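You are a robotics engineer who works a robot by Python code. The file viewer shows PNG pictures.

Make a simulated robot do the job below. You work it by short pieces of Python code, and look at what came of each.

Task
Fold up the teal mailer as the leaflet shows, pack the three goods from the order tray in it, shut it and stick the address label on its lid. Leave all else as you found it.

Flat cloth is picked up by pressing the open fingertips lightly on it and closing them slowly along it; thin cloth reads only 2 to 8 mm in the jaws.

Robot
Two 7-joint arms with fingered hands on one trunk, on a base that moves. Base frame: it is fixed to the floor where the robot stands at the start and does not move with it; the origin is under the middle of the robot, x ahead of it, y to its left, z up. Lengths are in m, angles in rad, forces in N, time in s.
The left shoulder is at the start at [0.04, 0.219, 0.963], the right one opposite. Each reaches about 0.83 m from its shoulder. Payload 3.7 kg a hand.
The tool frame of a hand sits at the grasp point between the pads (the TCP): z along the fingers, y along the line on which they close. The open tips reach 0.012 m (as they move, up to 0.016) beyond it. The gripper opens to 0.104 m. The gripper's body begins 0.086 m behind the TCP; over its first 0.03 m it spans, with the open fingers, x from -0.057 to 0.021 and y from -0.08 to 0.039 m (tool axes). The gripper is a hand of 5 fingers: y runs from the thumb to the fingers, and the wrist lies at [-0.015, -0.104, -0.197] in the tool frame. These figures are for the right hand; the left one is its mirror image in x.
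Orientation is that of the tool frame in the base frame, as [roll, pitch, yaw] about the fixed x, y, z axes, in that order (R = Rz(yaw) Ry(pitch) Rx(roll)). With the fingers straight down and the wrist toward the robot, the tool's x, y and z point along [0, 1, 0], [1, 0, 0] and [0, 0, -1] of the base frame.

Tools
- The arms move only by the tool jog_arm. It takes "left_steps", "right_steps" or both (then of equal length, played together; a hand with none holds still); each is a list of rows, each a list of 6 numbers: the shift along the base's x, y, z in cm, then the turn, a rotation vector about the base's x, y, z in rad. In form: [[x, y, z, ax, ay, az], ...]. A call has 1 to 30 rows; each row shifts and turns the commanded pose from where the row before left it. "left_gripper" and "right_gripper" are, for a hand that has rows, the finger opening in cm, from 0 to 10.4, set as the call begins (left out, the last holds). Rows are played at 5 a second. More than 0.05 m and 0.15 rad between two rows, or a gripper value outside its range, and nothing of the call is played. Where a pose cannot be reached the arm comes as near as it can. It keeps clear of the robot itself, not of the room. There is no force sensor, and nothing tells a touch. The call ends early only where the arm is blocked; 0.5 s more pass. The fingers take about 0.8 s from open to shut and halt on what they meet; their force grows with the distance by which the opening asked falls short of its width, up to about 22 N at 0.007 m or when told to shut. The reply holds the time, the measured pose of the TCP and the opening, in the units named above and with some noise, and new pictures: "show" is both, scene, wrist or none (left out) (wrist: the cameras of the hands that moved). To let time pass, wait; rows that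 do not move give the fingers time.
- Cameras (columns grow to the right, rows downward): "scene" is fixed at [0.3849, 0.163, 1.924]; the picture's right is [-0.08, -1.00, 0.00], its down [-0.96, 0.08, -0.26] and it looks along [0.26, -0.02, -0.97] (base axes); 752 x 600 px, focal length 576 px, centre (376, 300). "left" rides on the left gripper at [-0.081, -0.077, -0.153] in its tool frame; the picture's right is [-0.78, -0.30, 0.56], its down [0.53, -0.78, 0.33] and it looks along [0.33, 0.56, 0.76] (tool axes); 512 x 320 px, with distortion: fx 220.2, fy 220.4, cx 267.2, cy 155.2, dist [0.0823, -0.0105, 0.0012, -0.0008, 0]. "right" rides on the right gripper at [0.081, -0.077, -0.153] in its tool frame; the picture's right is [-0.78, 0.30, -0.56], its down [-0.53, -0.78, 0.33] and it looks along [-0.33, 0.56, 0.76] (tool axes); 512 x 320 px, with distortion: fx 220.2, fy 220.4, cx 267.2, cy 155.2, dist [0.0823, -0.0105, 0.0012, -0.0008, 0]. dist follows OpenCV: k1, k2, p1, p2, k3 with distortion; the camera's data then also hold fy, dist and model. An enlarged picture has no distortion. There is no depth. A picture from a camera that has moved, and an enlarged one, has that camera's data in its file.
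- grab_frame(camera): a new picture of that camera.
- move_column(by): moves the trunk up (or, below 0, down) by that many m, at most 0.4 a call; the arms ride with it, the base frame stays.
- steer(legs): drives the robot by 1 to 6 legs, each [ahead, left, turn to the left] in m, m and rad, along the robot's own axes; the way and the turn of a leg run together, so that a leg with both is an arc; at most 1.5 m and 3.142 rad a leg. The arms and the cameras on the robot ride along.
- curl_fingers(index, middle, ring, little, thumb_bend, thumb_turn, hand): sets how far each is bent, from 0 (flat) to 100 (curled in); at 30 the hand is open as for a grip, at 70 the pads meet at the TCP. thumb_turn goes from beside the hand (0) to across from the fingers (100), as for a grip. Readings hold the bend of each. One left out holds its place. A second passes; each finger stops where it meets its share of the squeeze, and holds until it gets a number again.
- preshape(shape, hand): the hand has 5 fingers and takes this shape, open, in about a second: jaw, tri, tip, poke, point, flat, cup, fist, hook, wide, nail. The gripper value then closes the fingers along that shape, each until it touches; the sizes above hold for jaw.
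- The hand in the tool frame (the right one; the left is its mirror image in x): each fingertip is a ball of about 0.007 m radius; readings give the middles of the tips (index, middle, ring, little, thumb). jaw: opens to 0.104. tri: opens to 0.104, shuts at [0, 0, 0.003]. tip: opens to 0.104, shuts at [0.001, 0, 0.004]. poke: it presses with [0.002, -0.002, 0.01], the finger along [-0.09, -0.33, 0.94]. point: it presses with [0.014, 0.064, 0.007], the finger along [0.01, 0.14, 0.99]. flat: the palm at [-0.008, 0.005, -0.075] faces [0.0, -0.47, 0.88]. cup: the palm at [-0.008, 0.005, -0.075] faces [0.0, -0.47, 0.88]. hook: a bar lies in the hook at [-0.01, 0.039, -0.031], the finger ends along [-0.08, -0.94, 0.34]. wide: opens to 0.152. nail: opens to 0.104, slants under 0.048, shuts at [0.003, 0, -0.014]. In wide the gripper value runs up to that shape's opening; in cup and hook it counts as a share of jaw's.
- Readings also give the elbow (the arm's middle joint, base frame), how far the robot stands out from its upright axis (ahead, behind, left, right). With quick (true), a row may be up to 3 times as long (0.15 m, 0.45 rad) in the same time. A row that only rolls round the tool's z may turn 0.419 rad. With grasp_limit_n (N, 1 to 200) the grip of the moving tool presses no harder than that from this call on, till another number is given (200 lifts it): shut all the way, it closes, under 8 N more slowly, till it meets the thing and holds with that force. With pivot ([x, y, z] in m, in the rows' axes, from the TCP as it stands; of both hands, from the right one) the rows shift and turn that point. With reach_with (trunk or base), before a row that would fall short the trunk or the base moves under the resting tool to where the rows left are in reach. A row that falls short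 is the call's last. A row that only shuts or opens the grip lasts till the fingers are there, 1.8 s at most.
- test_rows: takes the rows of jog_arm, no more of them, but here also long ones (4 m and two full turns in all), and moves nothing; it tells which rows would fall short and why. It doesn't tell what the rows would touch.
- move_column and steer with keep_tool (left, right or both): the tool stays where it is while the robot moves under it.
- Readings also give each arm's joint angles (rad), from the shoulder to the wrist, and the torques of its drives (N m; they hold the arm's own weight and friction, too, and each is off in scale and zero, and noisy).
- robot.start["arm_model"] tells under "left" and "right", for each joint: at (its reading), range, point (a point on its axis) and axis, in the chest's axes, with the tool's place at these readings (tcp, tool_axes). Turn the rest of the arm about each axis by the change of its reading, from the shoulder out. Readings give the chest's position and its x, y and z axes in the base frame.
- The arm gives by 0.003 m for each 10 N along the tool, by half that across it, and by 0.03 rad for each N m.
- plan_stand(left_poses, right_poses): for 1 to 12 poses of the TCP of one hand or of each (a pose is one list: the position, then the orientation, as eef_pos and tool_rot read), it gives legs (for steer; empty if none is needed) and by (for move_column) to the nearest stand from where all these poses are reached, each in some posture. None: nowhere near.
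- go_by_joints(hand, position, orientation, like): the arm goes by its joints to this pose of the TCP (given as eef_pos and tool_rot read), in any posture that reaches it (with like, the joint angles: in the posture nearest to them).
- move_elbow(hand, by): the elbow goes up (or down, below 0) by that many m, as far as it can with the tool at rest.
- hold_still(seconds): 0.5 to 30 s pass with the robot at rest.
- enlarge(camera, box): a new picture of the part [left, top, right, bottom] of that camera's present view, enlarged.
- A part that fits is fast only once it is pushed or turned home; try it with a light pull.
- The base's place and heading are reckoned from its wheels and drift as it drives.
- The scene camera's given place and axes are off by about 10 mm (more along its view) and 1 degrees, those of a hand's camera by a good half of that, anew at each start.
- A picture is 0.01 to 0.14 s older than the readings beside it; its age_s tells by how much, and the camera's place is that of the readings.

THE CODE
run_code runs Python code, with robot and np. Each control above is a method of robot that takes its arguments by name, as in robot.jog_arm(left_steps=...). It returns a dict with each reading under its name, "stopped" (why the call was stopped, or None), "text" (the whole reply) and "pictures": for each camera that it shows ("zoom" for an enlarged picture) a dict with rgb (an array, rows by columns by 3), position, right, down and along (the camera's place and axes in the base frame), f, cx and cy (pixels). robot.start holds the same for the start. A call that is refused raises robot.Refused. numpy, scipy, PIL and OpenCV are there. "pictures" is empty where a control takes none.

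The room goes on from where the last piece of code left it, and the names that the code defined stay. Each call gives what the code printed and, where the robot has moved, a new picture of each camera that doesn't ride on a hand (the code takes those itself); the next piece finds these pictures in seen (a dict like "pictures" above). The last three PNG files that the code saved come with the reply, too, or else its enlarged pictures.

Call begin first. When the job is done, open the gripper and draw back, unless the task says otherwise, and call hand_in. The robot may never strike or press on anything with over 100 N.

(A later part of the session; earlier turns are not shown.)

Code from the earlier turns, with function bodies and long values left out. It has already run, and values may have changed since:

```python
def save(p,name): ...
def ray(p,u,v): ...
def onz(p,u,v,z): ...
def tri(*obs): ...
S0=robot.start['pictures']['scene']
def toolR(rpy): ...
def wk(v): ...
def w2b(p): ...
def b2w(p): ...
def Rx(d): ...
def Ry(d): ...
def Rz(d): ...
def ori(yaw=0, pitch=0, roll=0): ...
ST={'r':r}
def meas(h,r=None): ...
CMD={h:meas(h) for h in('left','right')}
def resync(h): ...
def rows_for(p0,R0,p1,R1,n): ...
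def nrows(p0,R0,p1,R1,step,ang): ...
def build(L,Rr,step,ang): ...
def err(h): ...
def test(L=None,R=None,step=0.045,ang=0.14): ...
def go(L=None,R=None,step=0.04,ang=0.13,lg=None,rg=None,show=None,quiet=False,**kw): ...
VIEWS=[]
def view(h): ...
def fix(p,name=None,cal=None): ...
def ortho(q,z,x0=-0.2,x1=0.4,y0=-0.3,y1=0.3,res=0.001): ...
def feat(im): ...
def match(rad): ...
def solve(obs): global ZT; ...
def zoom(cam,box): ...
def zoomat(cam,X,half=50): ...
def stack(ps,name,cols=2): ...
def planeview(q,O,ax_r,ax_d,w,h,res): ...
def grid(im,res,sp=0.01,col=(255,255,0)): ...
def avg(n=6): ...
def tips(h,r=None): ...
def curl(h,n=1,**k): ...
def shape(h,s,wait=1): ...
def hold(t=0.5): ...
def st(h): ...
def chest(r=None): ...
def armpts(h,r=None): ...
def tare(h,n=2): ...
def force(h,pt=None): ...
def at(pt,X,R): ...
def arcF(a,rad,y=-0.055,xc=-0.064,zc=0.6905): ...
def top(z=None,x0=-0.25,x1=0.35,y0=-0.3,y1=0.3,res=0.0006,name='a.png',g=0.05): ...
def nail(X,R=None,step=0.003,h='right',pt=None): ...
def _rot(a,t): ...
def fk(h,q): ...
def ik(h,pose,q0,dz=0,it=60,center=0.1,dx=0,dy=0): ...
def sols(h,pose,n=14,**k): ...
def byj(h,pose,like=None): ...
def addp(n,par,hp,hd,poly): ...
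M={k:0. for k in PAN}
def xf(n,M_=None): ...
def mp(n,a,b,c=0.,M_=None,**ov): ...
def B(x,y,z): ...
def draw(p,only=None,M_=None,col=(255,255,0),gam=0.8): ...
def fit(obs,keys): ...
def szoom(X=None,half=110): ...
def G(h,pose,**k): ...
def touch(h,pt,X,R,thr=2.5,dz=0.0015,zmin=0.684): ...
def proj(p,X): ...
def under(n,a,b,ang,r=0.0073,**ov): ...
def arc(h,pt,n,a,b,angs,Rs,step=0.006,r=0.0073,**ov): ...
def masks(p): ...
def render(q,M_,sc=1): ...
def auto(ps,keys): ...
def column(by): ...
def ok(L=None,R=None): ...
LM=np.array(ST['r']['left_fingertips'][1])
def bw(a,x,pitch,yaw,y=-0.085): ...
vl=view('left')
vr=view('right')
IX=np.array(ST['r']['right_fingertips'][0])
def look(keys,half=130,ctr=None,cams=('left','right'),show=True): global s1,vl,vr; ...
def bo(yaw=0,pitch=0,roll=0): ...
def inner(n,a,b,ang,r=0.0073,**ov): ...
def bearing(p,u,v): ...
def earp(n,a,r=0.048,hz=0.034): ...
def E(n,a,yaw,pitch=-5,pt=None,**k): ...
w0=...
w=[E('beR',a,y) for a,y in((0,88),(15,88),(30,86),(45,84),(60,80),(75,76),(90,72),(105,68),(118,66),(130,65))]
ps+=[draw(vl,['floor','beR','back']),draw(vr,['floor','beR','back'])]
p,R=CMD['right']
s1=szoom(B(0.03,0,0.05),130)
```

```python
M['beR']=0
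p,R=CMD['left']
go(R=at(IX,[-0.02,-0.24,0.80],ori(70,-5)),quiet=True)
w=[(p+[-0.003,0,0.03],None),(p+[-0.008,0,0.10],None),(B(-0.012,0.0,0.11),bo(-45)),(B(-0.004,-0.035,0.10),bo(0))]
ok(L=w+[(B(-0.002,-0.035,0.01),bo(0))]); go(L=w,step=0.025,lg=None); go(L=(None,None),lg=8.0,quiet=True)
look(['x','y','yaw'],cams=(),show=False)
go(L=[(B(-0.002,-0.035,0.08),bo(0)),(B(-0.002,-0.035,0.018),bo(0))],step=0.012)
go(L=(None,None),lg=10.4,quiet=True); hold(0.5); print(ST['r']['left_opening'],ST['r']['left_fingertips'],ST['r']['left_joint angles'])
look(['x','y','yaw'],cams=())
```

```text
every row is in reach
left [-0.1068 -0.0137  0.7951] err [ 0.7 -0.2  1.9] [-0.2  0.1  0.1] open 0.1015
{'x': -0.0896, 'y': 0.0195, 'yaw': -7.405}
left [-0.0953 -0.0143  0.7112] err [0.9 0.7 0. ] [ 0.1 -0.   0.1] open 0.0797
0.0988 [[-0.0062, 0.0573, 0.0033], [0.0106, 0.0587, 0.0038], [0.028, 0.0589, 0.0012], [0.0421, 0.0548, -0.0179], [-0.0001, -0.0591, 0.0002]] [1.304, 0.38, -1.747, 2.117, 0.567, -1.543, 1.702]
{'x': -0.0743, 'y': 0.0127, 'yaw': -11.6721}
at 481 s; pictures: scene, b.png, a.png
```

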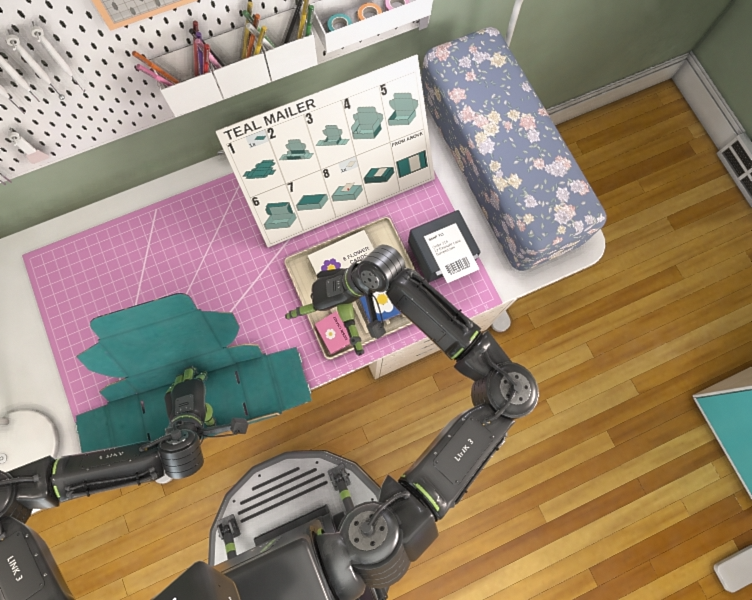

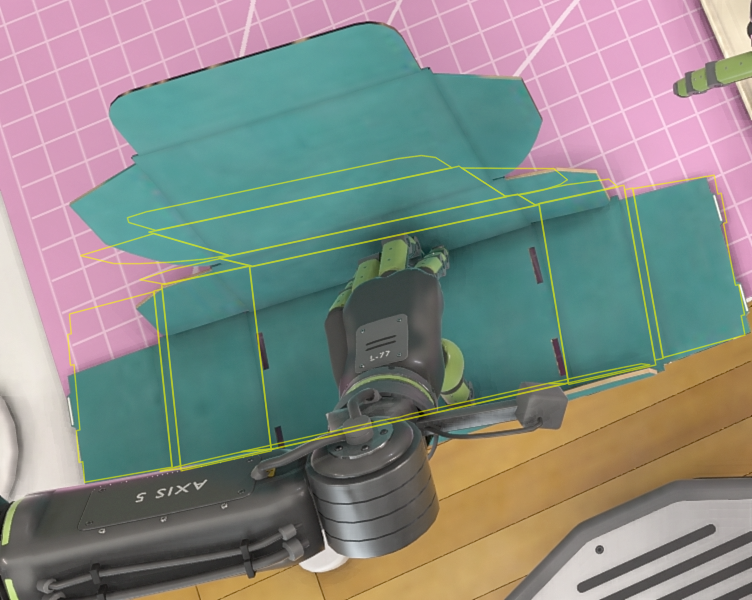

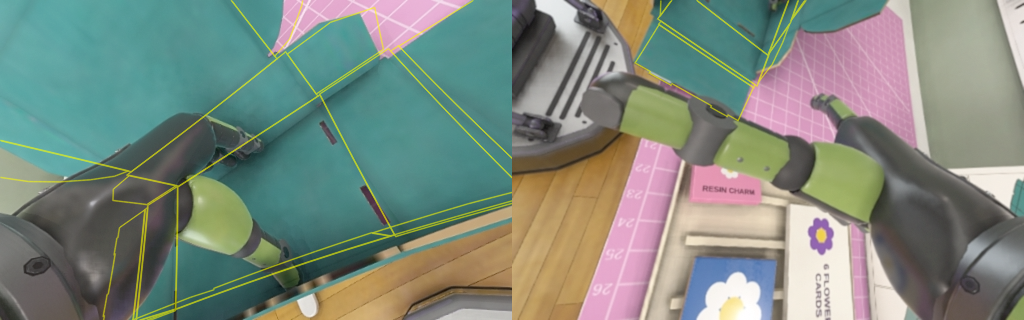

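```python
M.update(x=-0.09,y=0.018,yaw=-6,back=65,lid=0); auto([s1,vl,vr],['x','y','yaw','back','lid']); print((tips('left')-B(0,0,0))@Rz(M['yaw']))
go(L=(None,None),lg=8.5,quiet=True); hold(2)
M['back']=78; look(['x','y','yaw','back','lid'])
```

```text
{'x': -0.0964, 'y': 0.0174, 'yaw': -6.4157, 'back': 67.0786, 'lid': -2.9032}
[[ 0.0617 -0.0386  0.0153]
 [ 0.0634 -0.0218  0.0149]
 [ 0.0639 -0.0044  0.0175]
 [ 0.06    0.0097  0.0366]
 [-0.0546 -0.0306  0.0181]]
{'x': -0.0951, 'y': 0.0167, 'yaw': -6.0099, 'back': 79.4518, 'lid': -2.1365}
at 484 s; pictures: scene, b.png, a.png
```

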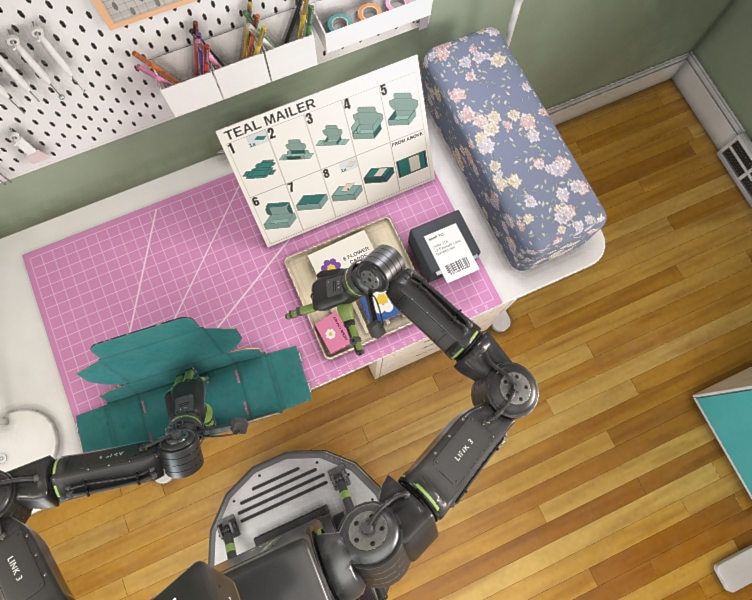

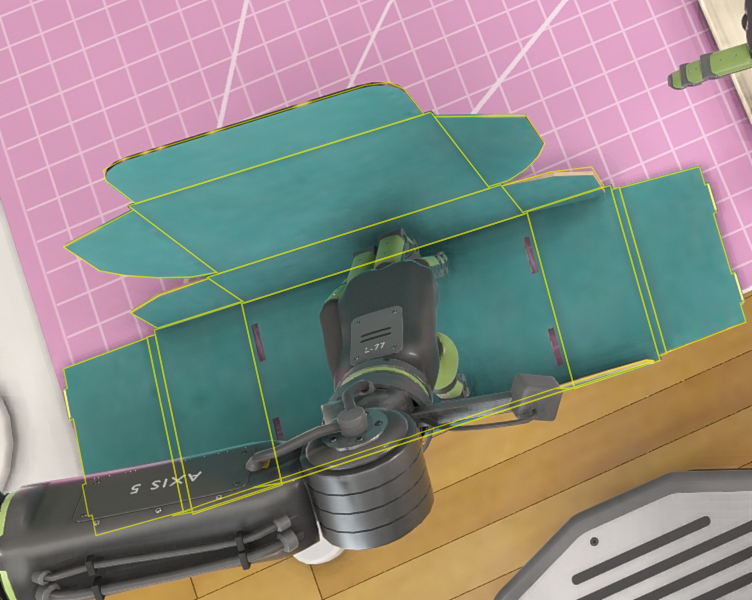

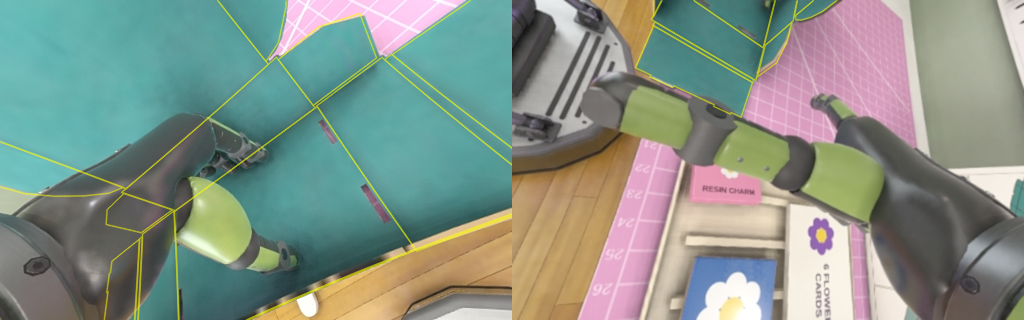

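```python
p,R=CMD['left']
go(L=(p+[0,0,-0.003],None),lg=9.0,quiet=True)
go(L=[([-0.085,-0.008,p[2]-0.003],ori(-3)),([-0.066,-0.008,p[2]-0.003],ori(0))],step=0.004,ang=0.02)
M.update(x=-0.068,y=0.018,yaw=0); look(['x','y','yaw','back','lid']); print((tips('left')-B(0,0,0))@Rz(M['yaw']))
```

```text
left [-0.066  -0.0077  0.7094] err [0.  0.3 1.2] [ 0.2  0.1 -0.2] open 0.094
{'x': -0.0661, 'y': 0.017, 'yaw': -2.6248, 'back': 79.8448, 'lid': -2.0515}
[[ 0.0481 -0.0277  0.0098]
 [ 0.0522 -0.0118  0.0125]
 [ 0.0525  0.0042  0.0154]
 [ 0.0515  0.0197  0.0323]
 [-0.0511 -0.0266  0.0125]]
at 487 s; pictures: scene, b.png, a.png
```

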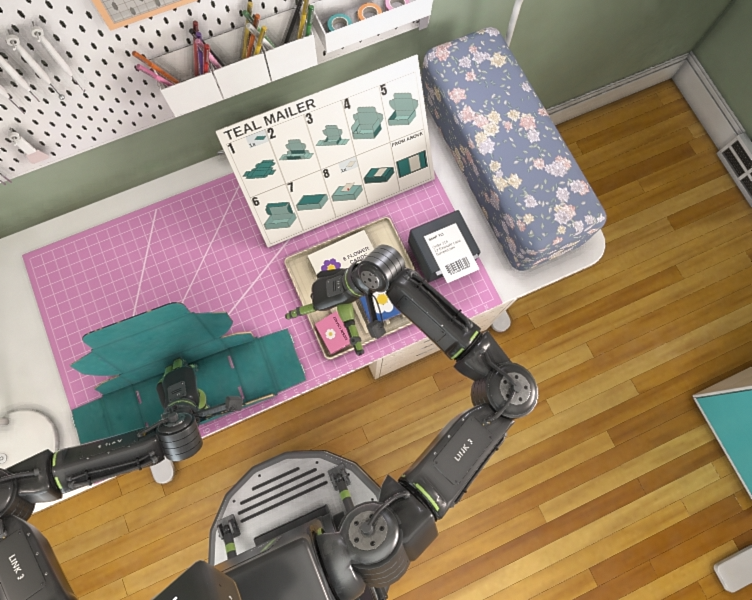

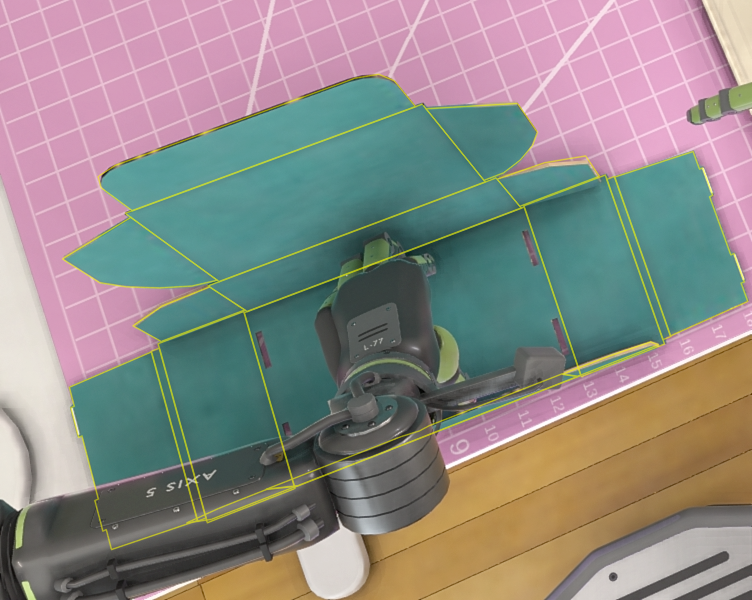

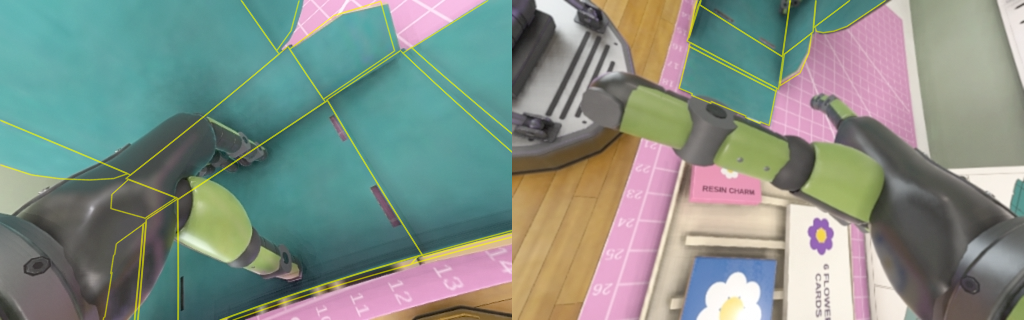

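```python
def loc(X): return (np.array(X)-B(0,0,0))@Rz(M['yaw'])
go(L=(None,None),lg=6.0,quiet=True)
go(L=(B(-0.002,-0.03,0.10),bo(0)),step=0.02,quiet=True)
RH=bo(0,12)
go(L=at(LM,B(-0.005,-0.045,0.10),RH),lg=10.4,quiet=True); hold(0.5)
go(L=at(LM,B(-0.005,-0.045,0.02),RH),step=0.02,quiet=True); tare('left')
go(L=at(LM,B(-0.005,-0.045,-0.005),RH),step=0.005); print(force('left',LM))
def bw(a,x=0.12,pitch=16,yaw=95,y=-0.08): return at(IX,mp('back',x,y,-0.0081,back=a),bo(yaw,pitch))
w0=[at(IX,B(0.11,-0.19,0.08),bo(88,14)),at(IX,B(0.105,-0.15,0.05),bo(90,16)),bw(62)]
ok(R=w0+[bw(100),bw(133)]); go(R=w0,step=0.02)
look(['x','y','yaw','back'],show=False)
go(R=[bw(a) for a in (80,100,115,125,131)],step=0.007); M['back']=125; look(['x','y','yaw','back'],show=False); hold(4)
go(R=[bw(a) for a in (115,100,85,70)],step=0.01); hold(1); M['back']=92; look(['x','y','yaw','back'])
```

```text
left [-0.1319 -0.036   0.6903] err [-0.5  0.2 10.4] [ 0.  -2.1  0.1] open 0.0958
[-5.0597  1.1493 15.6747]
every row is in reach
right [ 0.0429 -0.1536  0.6864] err [-0.8 -1.1 -0.5] [ 0.1 -0.2 -0.1] open 0.1681
{'x': -0.0655, 'y': 0.0157, 'yaw': -2.5965, 'back': 79.9306}
right [-0.0154 -0.1514  0.6912] err [ 1.4 -0.4  2. ] [ 0.2  0.1 -0.7] open 0.1671
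{'x': -0.0657, 'y': 0.0164, 'yaw': -2.6318, 'back': 130.373}
right [ 0.0373 -0.155   0.6908] err [-0.4 -2.2 -0.2] [ 0.1 -0.1  0.1] open 0.1693
{'x': -0.0655, 'y': 0.0162, 'yaw': -2.6329, 'back': 103.0729}
at 517 s; pictures: scene, b.png, a.png
```

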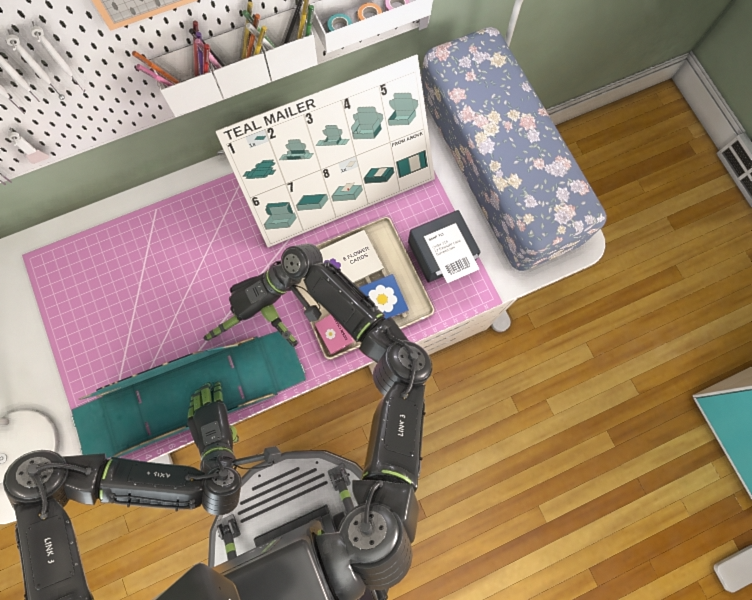

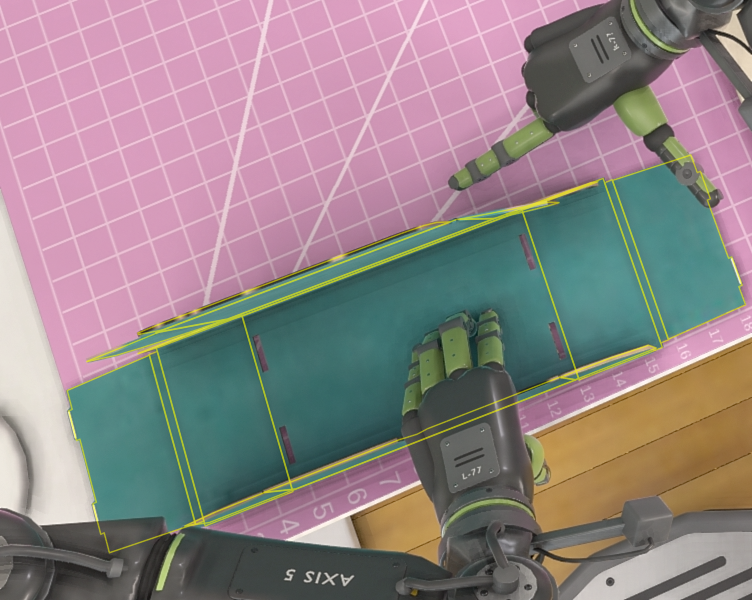

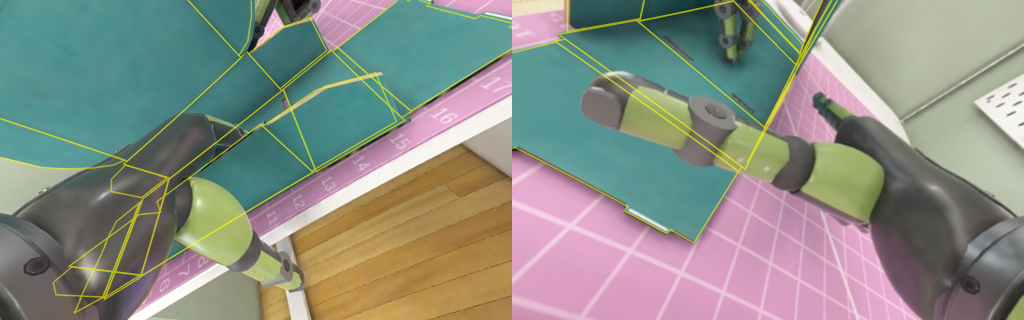

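```python
go(R=[at(IX,B(0.105,-0.19,0.05),bo(90,12))],step=0.02,quiet=True)
go(L=[at(LM,B(-0.003,-0.045,0.02),RH),at(LM,B(-0.003,-0.045,0.09),RH)],step=0.02,quiet=True)
go(L=(B(-0.02,-0.035,0.085),bo(0,-3)),lg=6.5,quiet=True); hold(0.5)
go(L=[(B(-0.008,-0.035,0.075),None),(B(-0.004,-0.035,0.018),None)],step=0.012,quiet=True)
go(L=(B(0.0,-0.035,0.016),None),lg=9.3,quiet=True); hold(0.5); tare('left')
M['back']=90; look(['x','y','yaw','back'],show=False); print(loc(tips('left')))
p,R=CMD['left']; go(L=(p+[0,0,-0.017],None),step=0.005); print(force('left'))
look(['x','y','yaw','back']); print(loc(tips('left')))
```

```text
{'x': -0.0601, 'y': 0.016, 'yaw': -1.7049, 'back': 87.4337}
[[ 0.0486 -0.0378  0.0103]
 [ 0.0495 -0.0211  0.0118]
 [ 0.0499 -0.0049  0.014 ]
 [ 0.0504  0.0105  0.0308]
 [-0.0571 -0.0306  0.0145]]
left [-0.0633 -0.0174  0.7062] err [ 3.8  1.4 14. ] [-0.1 -3.2  0.4] open 0.092
[-0.0232  4.2626 25.4188]
{'x': -0.0597, 'y': 0.0157, 'yaw': -1.5858, 'back': 86.1456}
[[ 0.0504 -0.0389  0.0094]
 [ 0.0496 -0.0216  0.0102]
 [ 0.0514 -0.0059  0.0131]
 [ 0.051   0.0095  0.0299]
 [-0.0573 -0.0325  0.0105]]
at 530 s; pictures: scene, b.png, a.png
```

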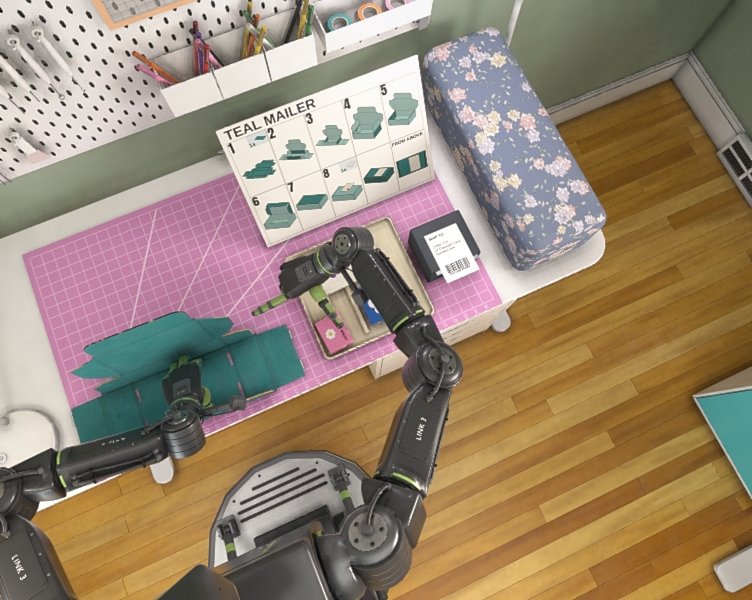

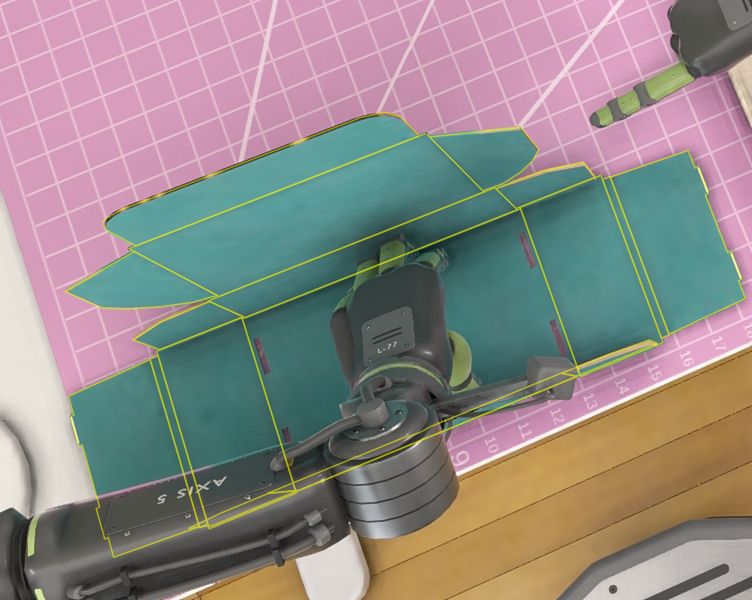

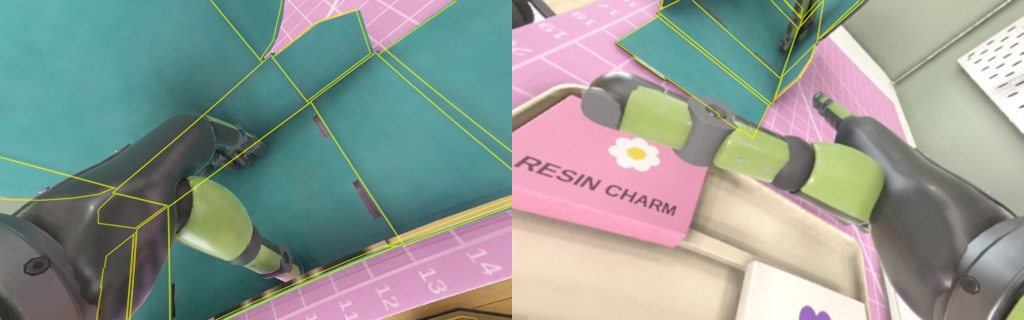

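```python
kw=dict(r=0.051,hz=0.027)
w0=[at(IX,B(0.095,-0.175,0.04),bo(88,-5)),at(IX,B(0.088,-0.156,0.028),bo(88,-5)),E('beR',-3,88,**kw)]
ok(R=w0); go(R=w0,step=0.012); tare('right'); ps=[]
for a in (10,20,30,45):
    go(R=E('beR',a,88,**kw),step=0.005,quiet=True); print(a,np.round(force('right',IX),1),np.round(err('right')[0],1),ST['r']['right_fingertips'][0])
    M['beR']=a; ps.append(draw(view('left'),['floor','back','beR']))
stack(ps,'a.png')
```

```text
every row is in reach
right [ 0.0204 -0.2396  0.7024] err [ 0.3  0.  -1.3] [ 0.  -0.2  0.1] open 0.1695
10 [ 0.3 -0.3 -0.2] [-0.5 -0.9 -1.3] [0.0102, 0.1014, -0.0327]
20 [ 0.4 -0.8 -0.1] [-0.8 -1.4 -0.8] [0.0114, 0.1001, -0.0282]
30 [ 0.7 -0.8 -0.1] [-0.7 -1.6 -1.7] [0.0046, 0.1004, -0.0291]
45 [ 0.2 -0.2 -0.3] [-0.5 -2.  -0.6] [0.0077, 0.0948, -0.0232]
at 540 s; pictures: scene, a.png
```

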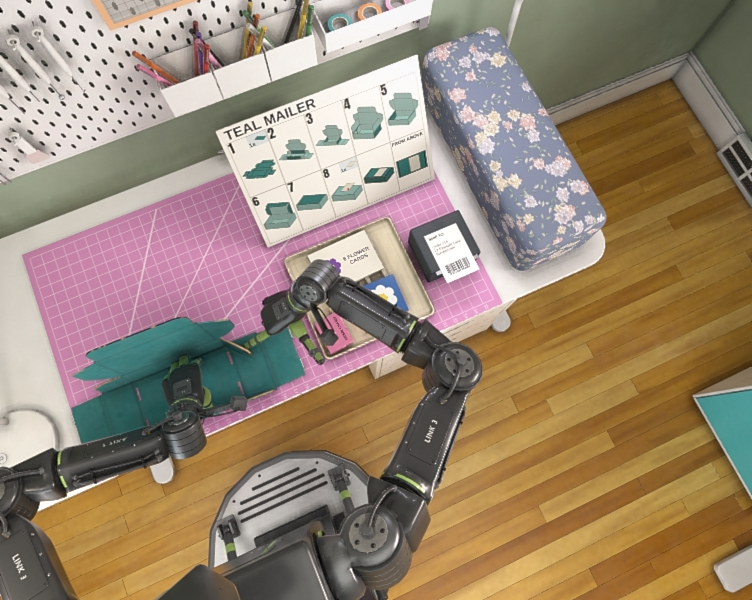

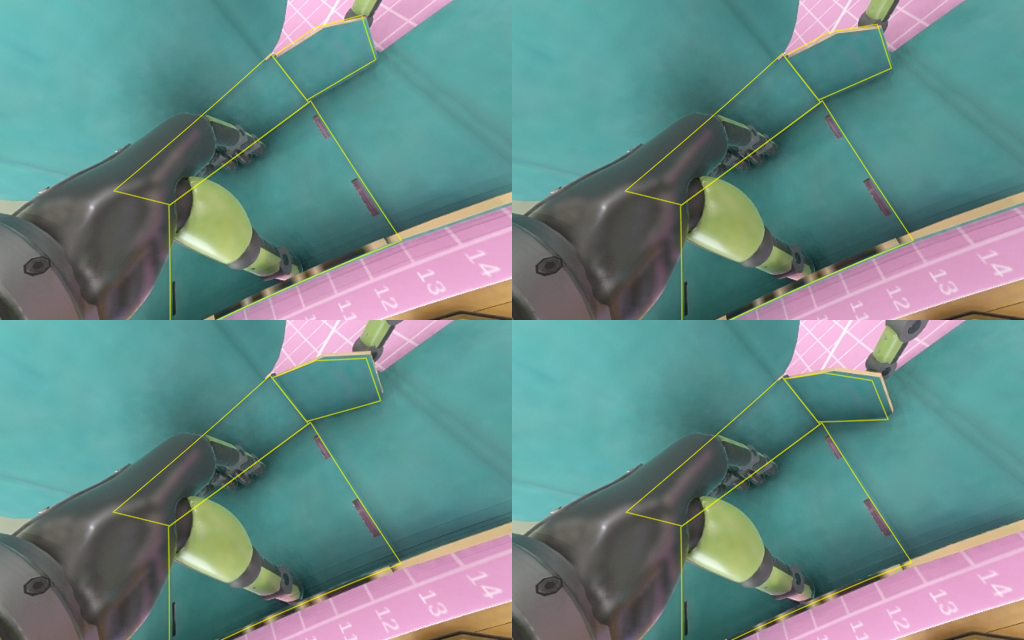

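```python
kw=dict(r=0.048,hz=0.028); ps=[]
go(R=[E('beR',a,y,**kw) for a,y in((60,82),(75,76),(90,72))],step=0.006,quiet=True); print(np.round(force('right',IX),1),np.round(err('right')[0],1))
M['beR']=90; ps.append(draw(view('left'),['floor','back','beR']))
assert np.abs(err('right')[0]).max()<5
go(R=[E('beR',a,y,**kw) for a,y in((105,68),(118,66),(132,65))],step=0.006,quiet=True); print(np.round(force('right',IX),1),np.round(err('right')[0],1))
M['beR']=128; ps.append(draw(view('left'),['floor','back','beR'])); hold(4)
go(R=[E('beR',110,66,**kw),E('beR',90,70,**kw),E('beR',70,74,**kw)],step=0.01); hold(1)
M['beR']=95; vl=view('left'); vr=view('right'); ps+=[draw(vl,['floor','beR','back']),draw(vr,['floor','beR','back'])]
stack(ps,'a.png'); s1=szoom(B(0.02,-0.09,0.03),63); stack([draw(s1)],'b.png',1)
```

```text
[-1.9 -2.6  1.6] [-0.8 -1.  -0.7]
[-2.8 -3.6  2. ] [-0.1 -1.1 -0.3]
right [-0.0562 -0.2116  0.7078] err [-0.3 -1.6 -0.4] [ 0.1 -0.3 -0. ] open 0.1689
at 553 s; pictures: scene, a.png, b.png
```

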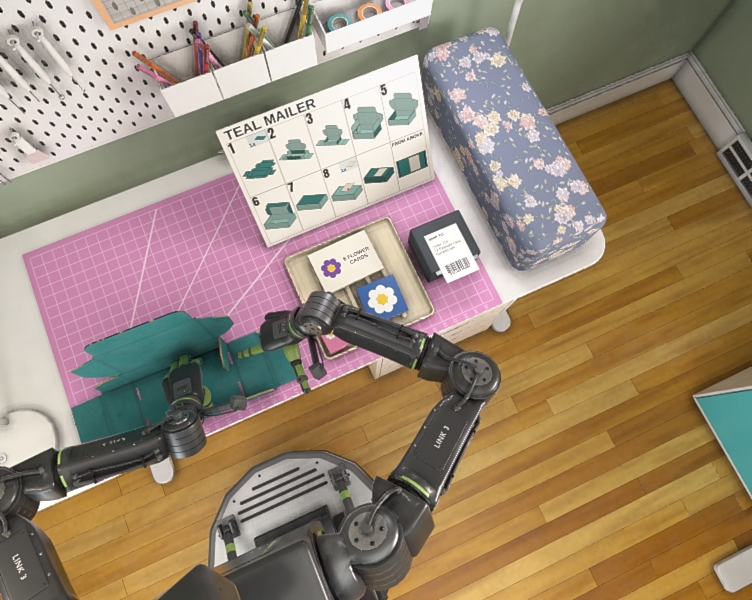

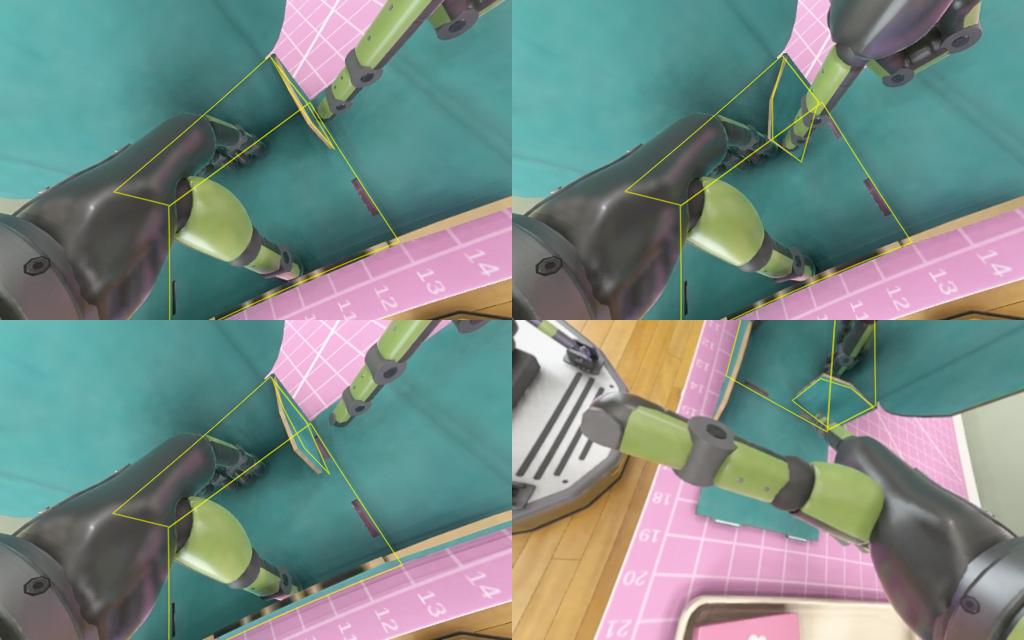

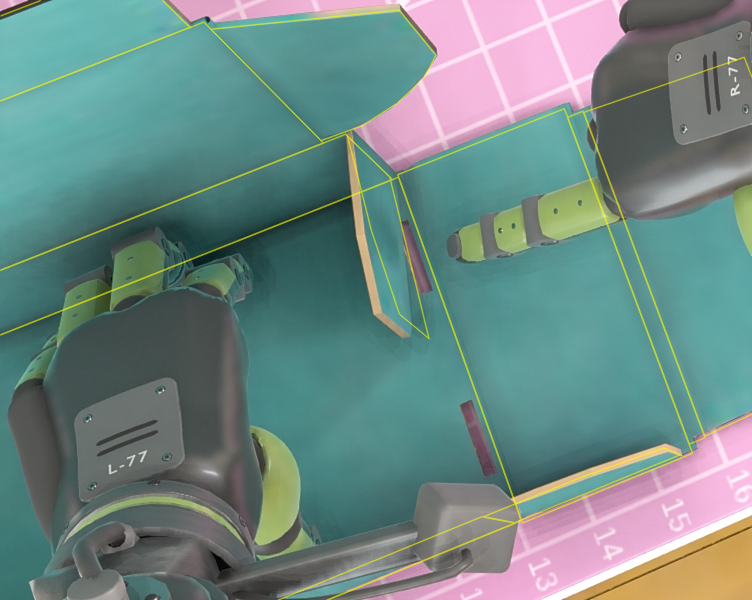

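```python
M.update(beR=102,front=91); auto([szoom(B(0.03,0,0.05),130),vl],['x','y','yaw','back'])
w0=[at(IX,B(0.02,-0.19,0.05),bo(85,-5)),at(IX,B(-0.095,-0.19,0.05),bo(88,-5)),at(IX,B(-0.097,-0.155,0.02),bo(88,-5)),E('feR',-18,88,r=0.051,hz=0.018)]
ok(R=w0); go(R=w0,step=0.015); tare('right'); ps=[]
for a,hz in ((5,0.019),(20,0.022),(35,0.025),(50,0.028)):
    go(R=E('feR',a,90,r=0.051,hz=hz),step=0.005,quiet=True); F=force('right',IX); print(a,np.round(F,1),np.round(err('right')[0],1),ST['r']['right_fingertips'][0])
    M['feR']=a; ps.append(draw(view('left'),['floor','front','feR','beR']))
    if np.abs(F).max()>4: break
stack(ps,'a.png')
```

```text
{'x': -0.0581, 'y': 0.0143, 'yaw': -1.692, 'back': 86.5167}
every row is in reach
right [-0.1482 -0.2345  0.6944] err [-1.1 -2.7 -1.5] [-0.1 -0.1 -0.1] open 0.1685
5 [-0.1  1.  -1.1] [-1.4 -2.7 -0.9] [0.0117, 0.0968, -0.0255]
20 [-0.9  1.  -1.7] [ 0.1 -2.8 -1. ] [0.0107, 0.0962, -0.0241]
35 [-1.1  0.6 -1.7] [-1.4 -1.2 -0.7] [0.0076, 0.0952, -0.0237]
50 [-0.4 -0.1 -1.2] [ 0.6 -2.7 -1.6] [0.0079, 0.0905, -0.0182]
at 563 s; pictures: scene, a.png
```

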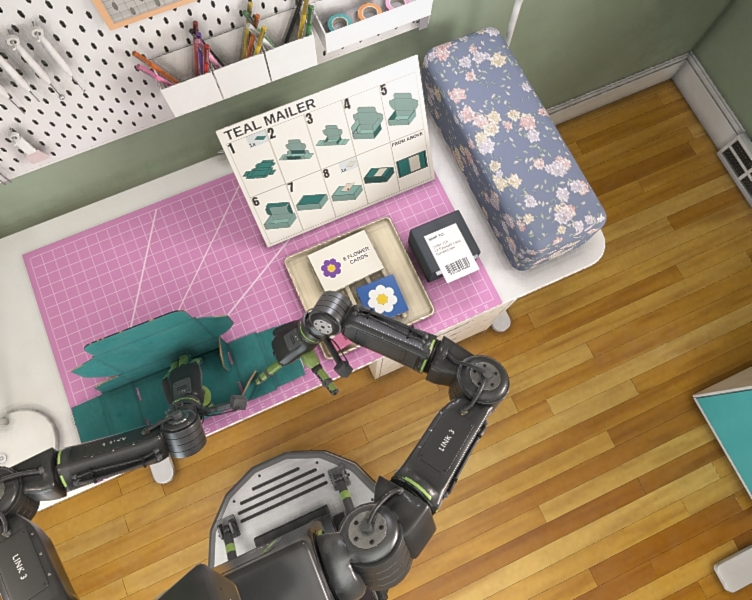

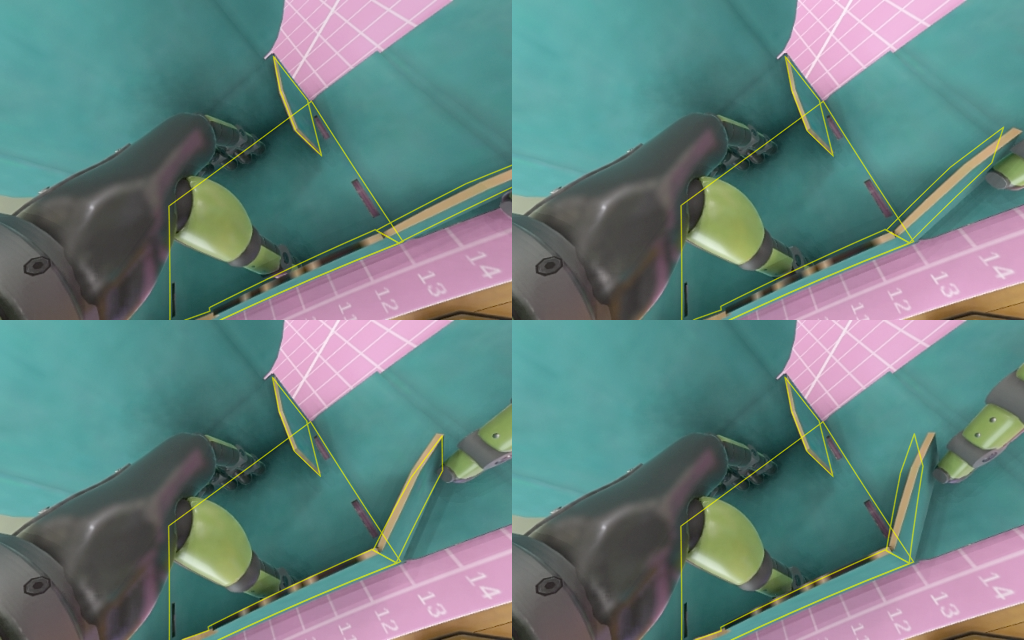

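```python
ps=[]
def earang(h,n,i=0):
    X=loc(tips(h)[i]); s=1 if n[-1]=='L' else -1; f=1 if n[0]=='b' else -1
    hx=loc(mp(n,f*(0.0665+X[2]),s*0.1045))[0]; u,v=s*X[1]-0.1045,-f*(X[0]-hx); rr=np.hypot(u,v)
    return round(float(np.degrees(np.arctan2(v,u)+np.arcsin(0.0081/rr))),1),round(float(rr),4),round(float(X[2]),4)
for seg in (((65,0.030),(80,0.032),(92,0.033)),((105,0.034),(118,0.035),(128,0.036))):
    go(R=[E('feR',a,95,r=0.048,hz=hz) for a,hz in seg],step=0.005,quiet=True); F=force('right',IX); print(np.round(F,1),np.round(err('right')[0],1),ST['r']['right_fingertips'][0],earang('right','feR'))
    M['feR']=seg[-1][0]-3; ps.append(draw(view('left'),['floor','front','feR','beR']))
hold(3.5)
go(R=[E('feR',a,95,r=0.048,hz=0.036) for a in (110,90,72)],step=0.01); hold(1)
M['feR']=95; vl=view('left'); vr=view('right'); ps+=[draw(vl,['floor','beR','feR','front']),draw(vr,['floor','beR','feR','front'])]
stack(ps,'a.png'); s1=szoom(B(0.0,-0.09,0.03),63); stack([draw(s1)],'b.png',1)
```

```text
[ 0.1 -0.4 -1.4] [-1.1 -1.4 -1.1] [0.0176, 0.0921, -0.0192] (83.9, 0.0434, 0.0263)
[ 0.7  0.4 -2. ] [-0.2 -0.4 -1.2] [0.0173, 0.1023, -0.0333] (139.2, 0.0466, 0.0424)
right [-0.0687 -0.2094  0.7117] err [-1.1 -0.5 -1. ] [-0.  -0.1 -0. ] open 0.1683
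at 576 s; pictures: scene, a.png, b.png
```

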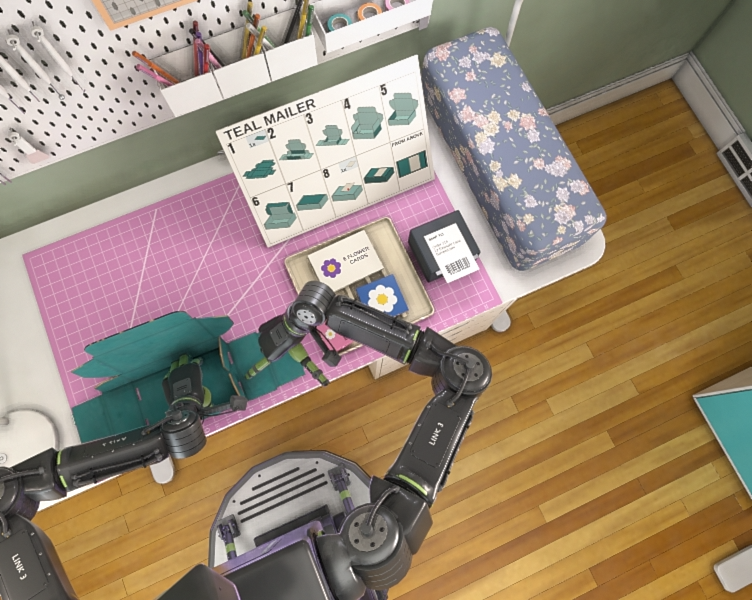

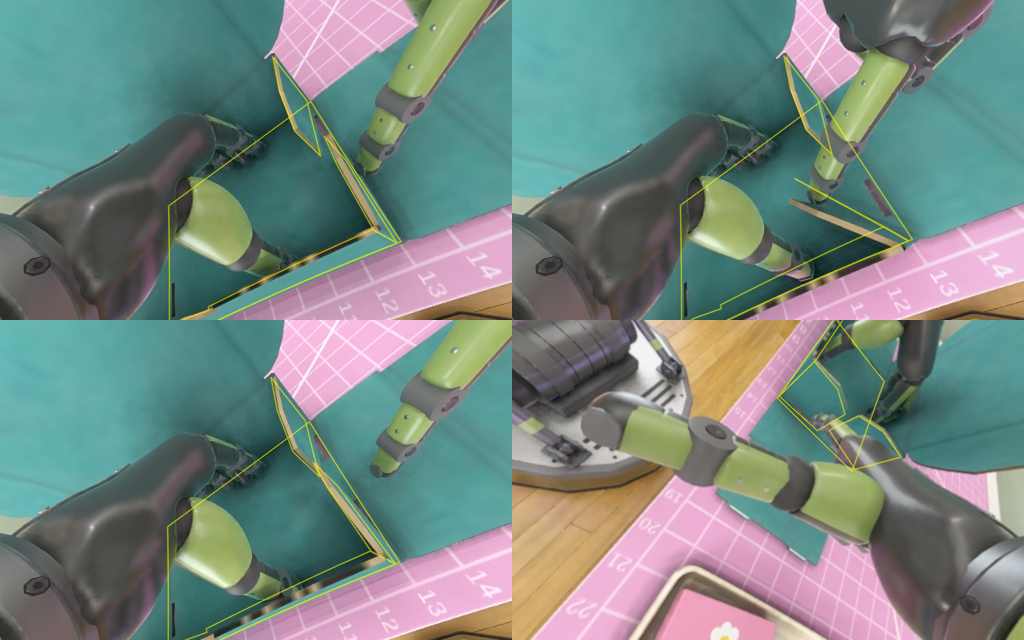

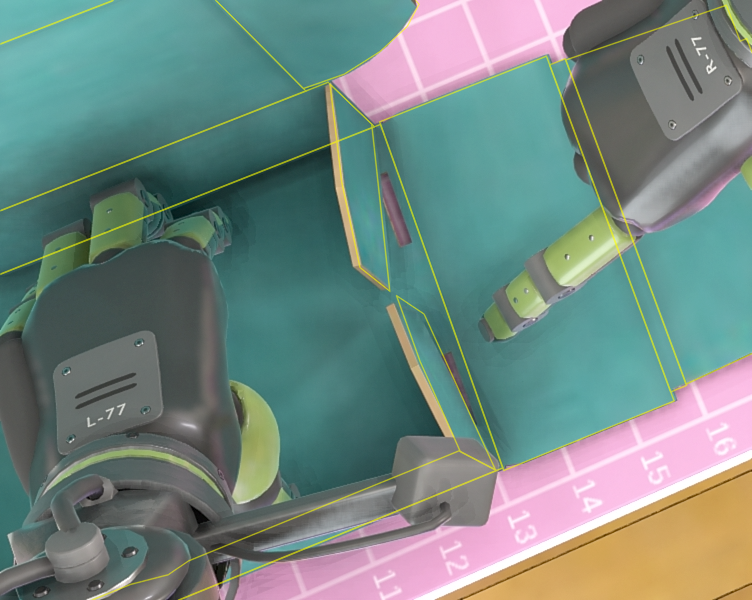

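```python
M.update(feR=98)
go(R=[at(IX,B(-0.02,-0.17,0.06),bo(90,-5)),at(IX,B(-0.02,-0.19,0.16),bo(60,-5))],step=0.03,quiet=True)
p,R=CMD['left']; go(L=(p+[0,0,0.019],None),step=0.006,quiet=True)
p,R=CMD['left']; go(L=(p+[-0.004,-0.025,0],Rz(1.5)@R),step=0.004,quiet=True)
M.update(x=-0.062,y=-0.01,yaw=0); look(['x','y','yaw'],show=False)
go(L=(None,None),lg=6.0,quiet=True)
go(L=(B(-0.012,-0.035,0.10),None),step=0.015,quiet=True)
go(L=(B(-0.05,0.12,0.14),bo(-40,0)),quiet=True)
robot.preshape(shape='jaw',hand='right'); robot.curl_fingers(hand='left',index=0,middle=100,ring=100,little=100,thumb_bend=0,thumb_turn=0); hold(5)
print(ST['r']['left_fingertips'],ST['r']['right_fingertips'])
M['back']=95; look(['x','y','yaw','back'])
```

```text
{'x': -0.0661, 'y': -0.0092, 'yaw': -0.7382}
[[-0.0121, 0.0961, -0.0252], [0.0106, -0.0082, -0.0577], [0.0248, -0.0094, -0.063], [0.0334, -0.0171, -0.0544], [-0.1069, -0.0457, -0.0892]] [[0.0062, 0.0574, 0.0035], [-0.0112, 0.0597, 0.0046], [-0.0267, 0.058, -0.0006], [-0.0424, 0.0561, -0.0183], [-0.0006, -0.0602, 0.0004]]
{'x': -0.0656, 'y': -0.0085, 'yaw': -0.7973, 'back': 90.8977}
at 594 s; pictures: scene, b.png, a.png
```

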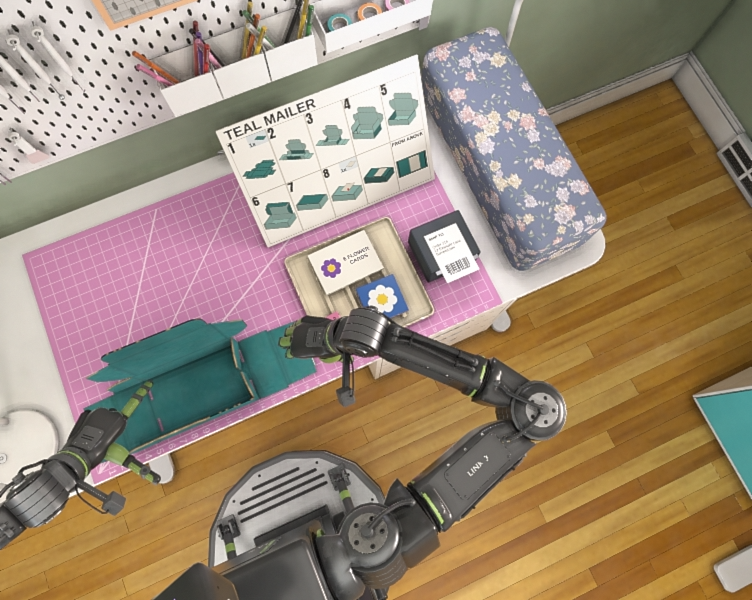

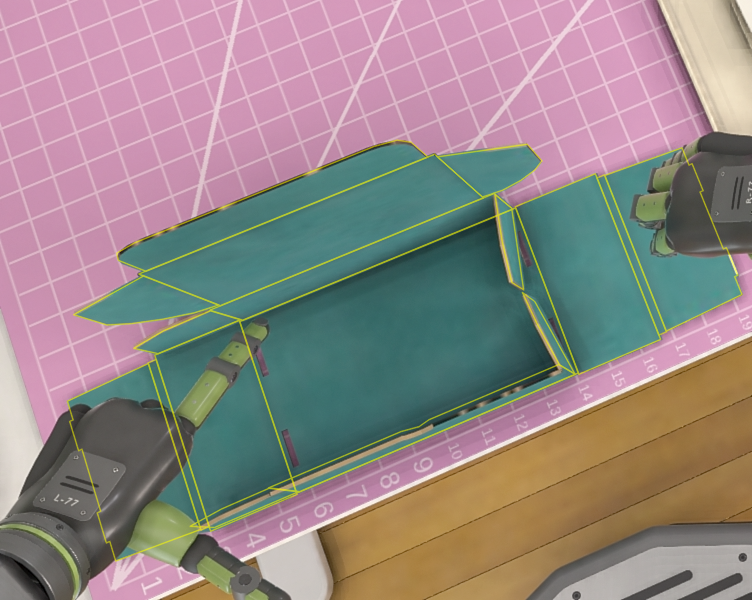

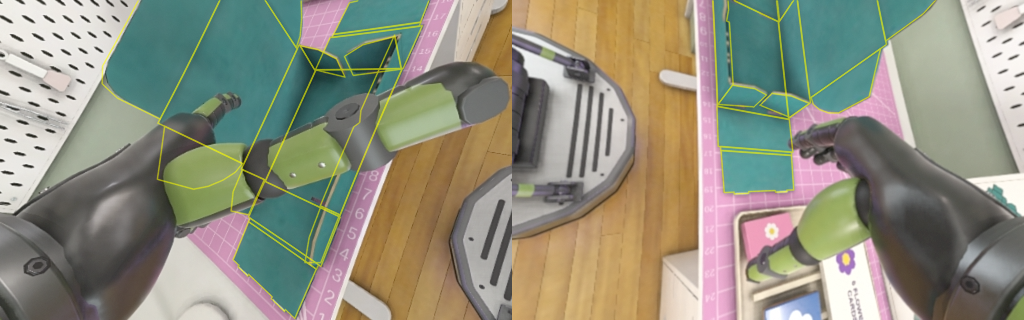

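```python
POLE=np.array([0.045,0.39])
def pole(ws,h='left'):
    q=np.array(ST['r'][h+'_joint angles']); cp,cR=chest(); out=[]
    for w_ in ws:
        q,e,m,el=ik(h,w_,q,it=25,center=0.02); p,R,pts,axs=fk(h,q); P=cp+np.vstack([pts[3:],p])@cR.T
        S=np.vstack([np.linspace(P[i],P[i+1],6) for i in range(4)]); out.append((round(float(np.linalg.norm(S[:,:2]-POLE,axis=1).min()),3),round(float(m),2),round(float(e),3)))
    print('pole dist, joint margin, ik err',out)
IXL=np.array(ST['r']['left_fingertips'][0])
w0=[at(IXL,B(0.0,0.19,0.11),bo(-60,-10)),at(IXL,B(0.04,0.195,0.06),bo(-72,-18)),at(IXL,B(0.088,0.185,0.04),bo(-75,-18)),at(IXL,B(0.088,0.157,0.028),bo(-75,-18))]
pole(w0); ok(L=w0)
go(L=w0[:2],step=0.025)
w=[(B(-0.03,-0.05,0.12),bo(25,-3)),(B(-0.012,0.03,0.09),bo(0,-3))]
ok(R=w); go(R=w,rg=6.5)
go(R=[(B(-0.004,0.03,0.07),None),(B(-0.003,0.03,0.018),None)],step=0.012,quiet=True)
go(R=(B(-0.001,0.03,0.016),None),rg=9.3,quiet=True); hold(0.5); tare('right')
p,R=CMD['right']; go(R=(p+[0,0,-0.016],None),step=0.005); print(force('right'))
M['back']=87; look(['x','y','yaw','back']); print(loc(tips('right')))
```

```text
pole dist, joint margin, ik err [(0.17, 0.47, 0.0), (0.105, 0.79, 0.0), (0.08, 0.78, 0.0), (0.1, 0.82, 0.0)]
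every row is in reach
left [-0.0395  0.2848  0.7605] err [1.1 0.5 1.6] [ 0.1 -0.1  0.2] open 0.1682
every row is in reach
right [-0.0778  0.0219  0.783 ] err [-0.6  0.3 -0.2] [0.1 0.2 0.5] open 0.0641
right [-0.0627  0.0221  0.7051] err [ 3.5  0.6 11.9] [ 0.1 -3.  -0.3] open 0.0908
[ 0.0598 -1.5263 20.9345]
{'x': -0.0612, 'y': -0.0078, 'yaw': -1.4787, 'back': 84.8958}
[[ 0.0505  0.0363  0.008 ]
 [ 0.0511  0.0186  0.0106]
 [ 0.052   0.0039  0.0116]
 [ 0.0508 -0.0129  0.0285]
 [-0.0561  0.0306  0.0087]]
at 608 s; pictures: scene, b.png, a.png
```

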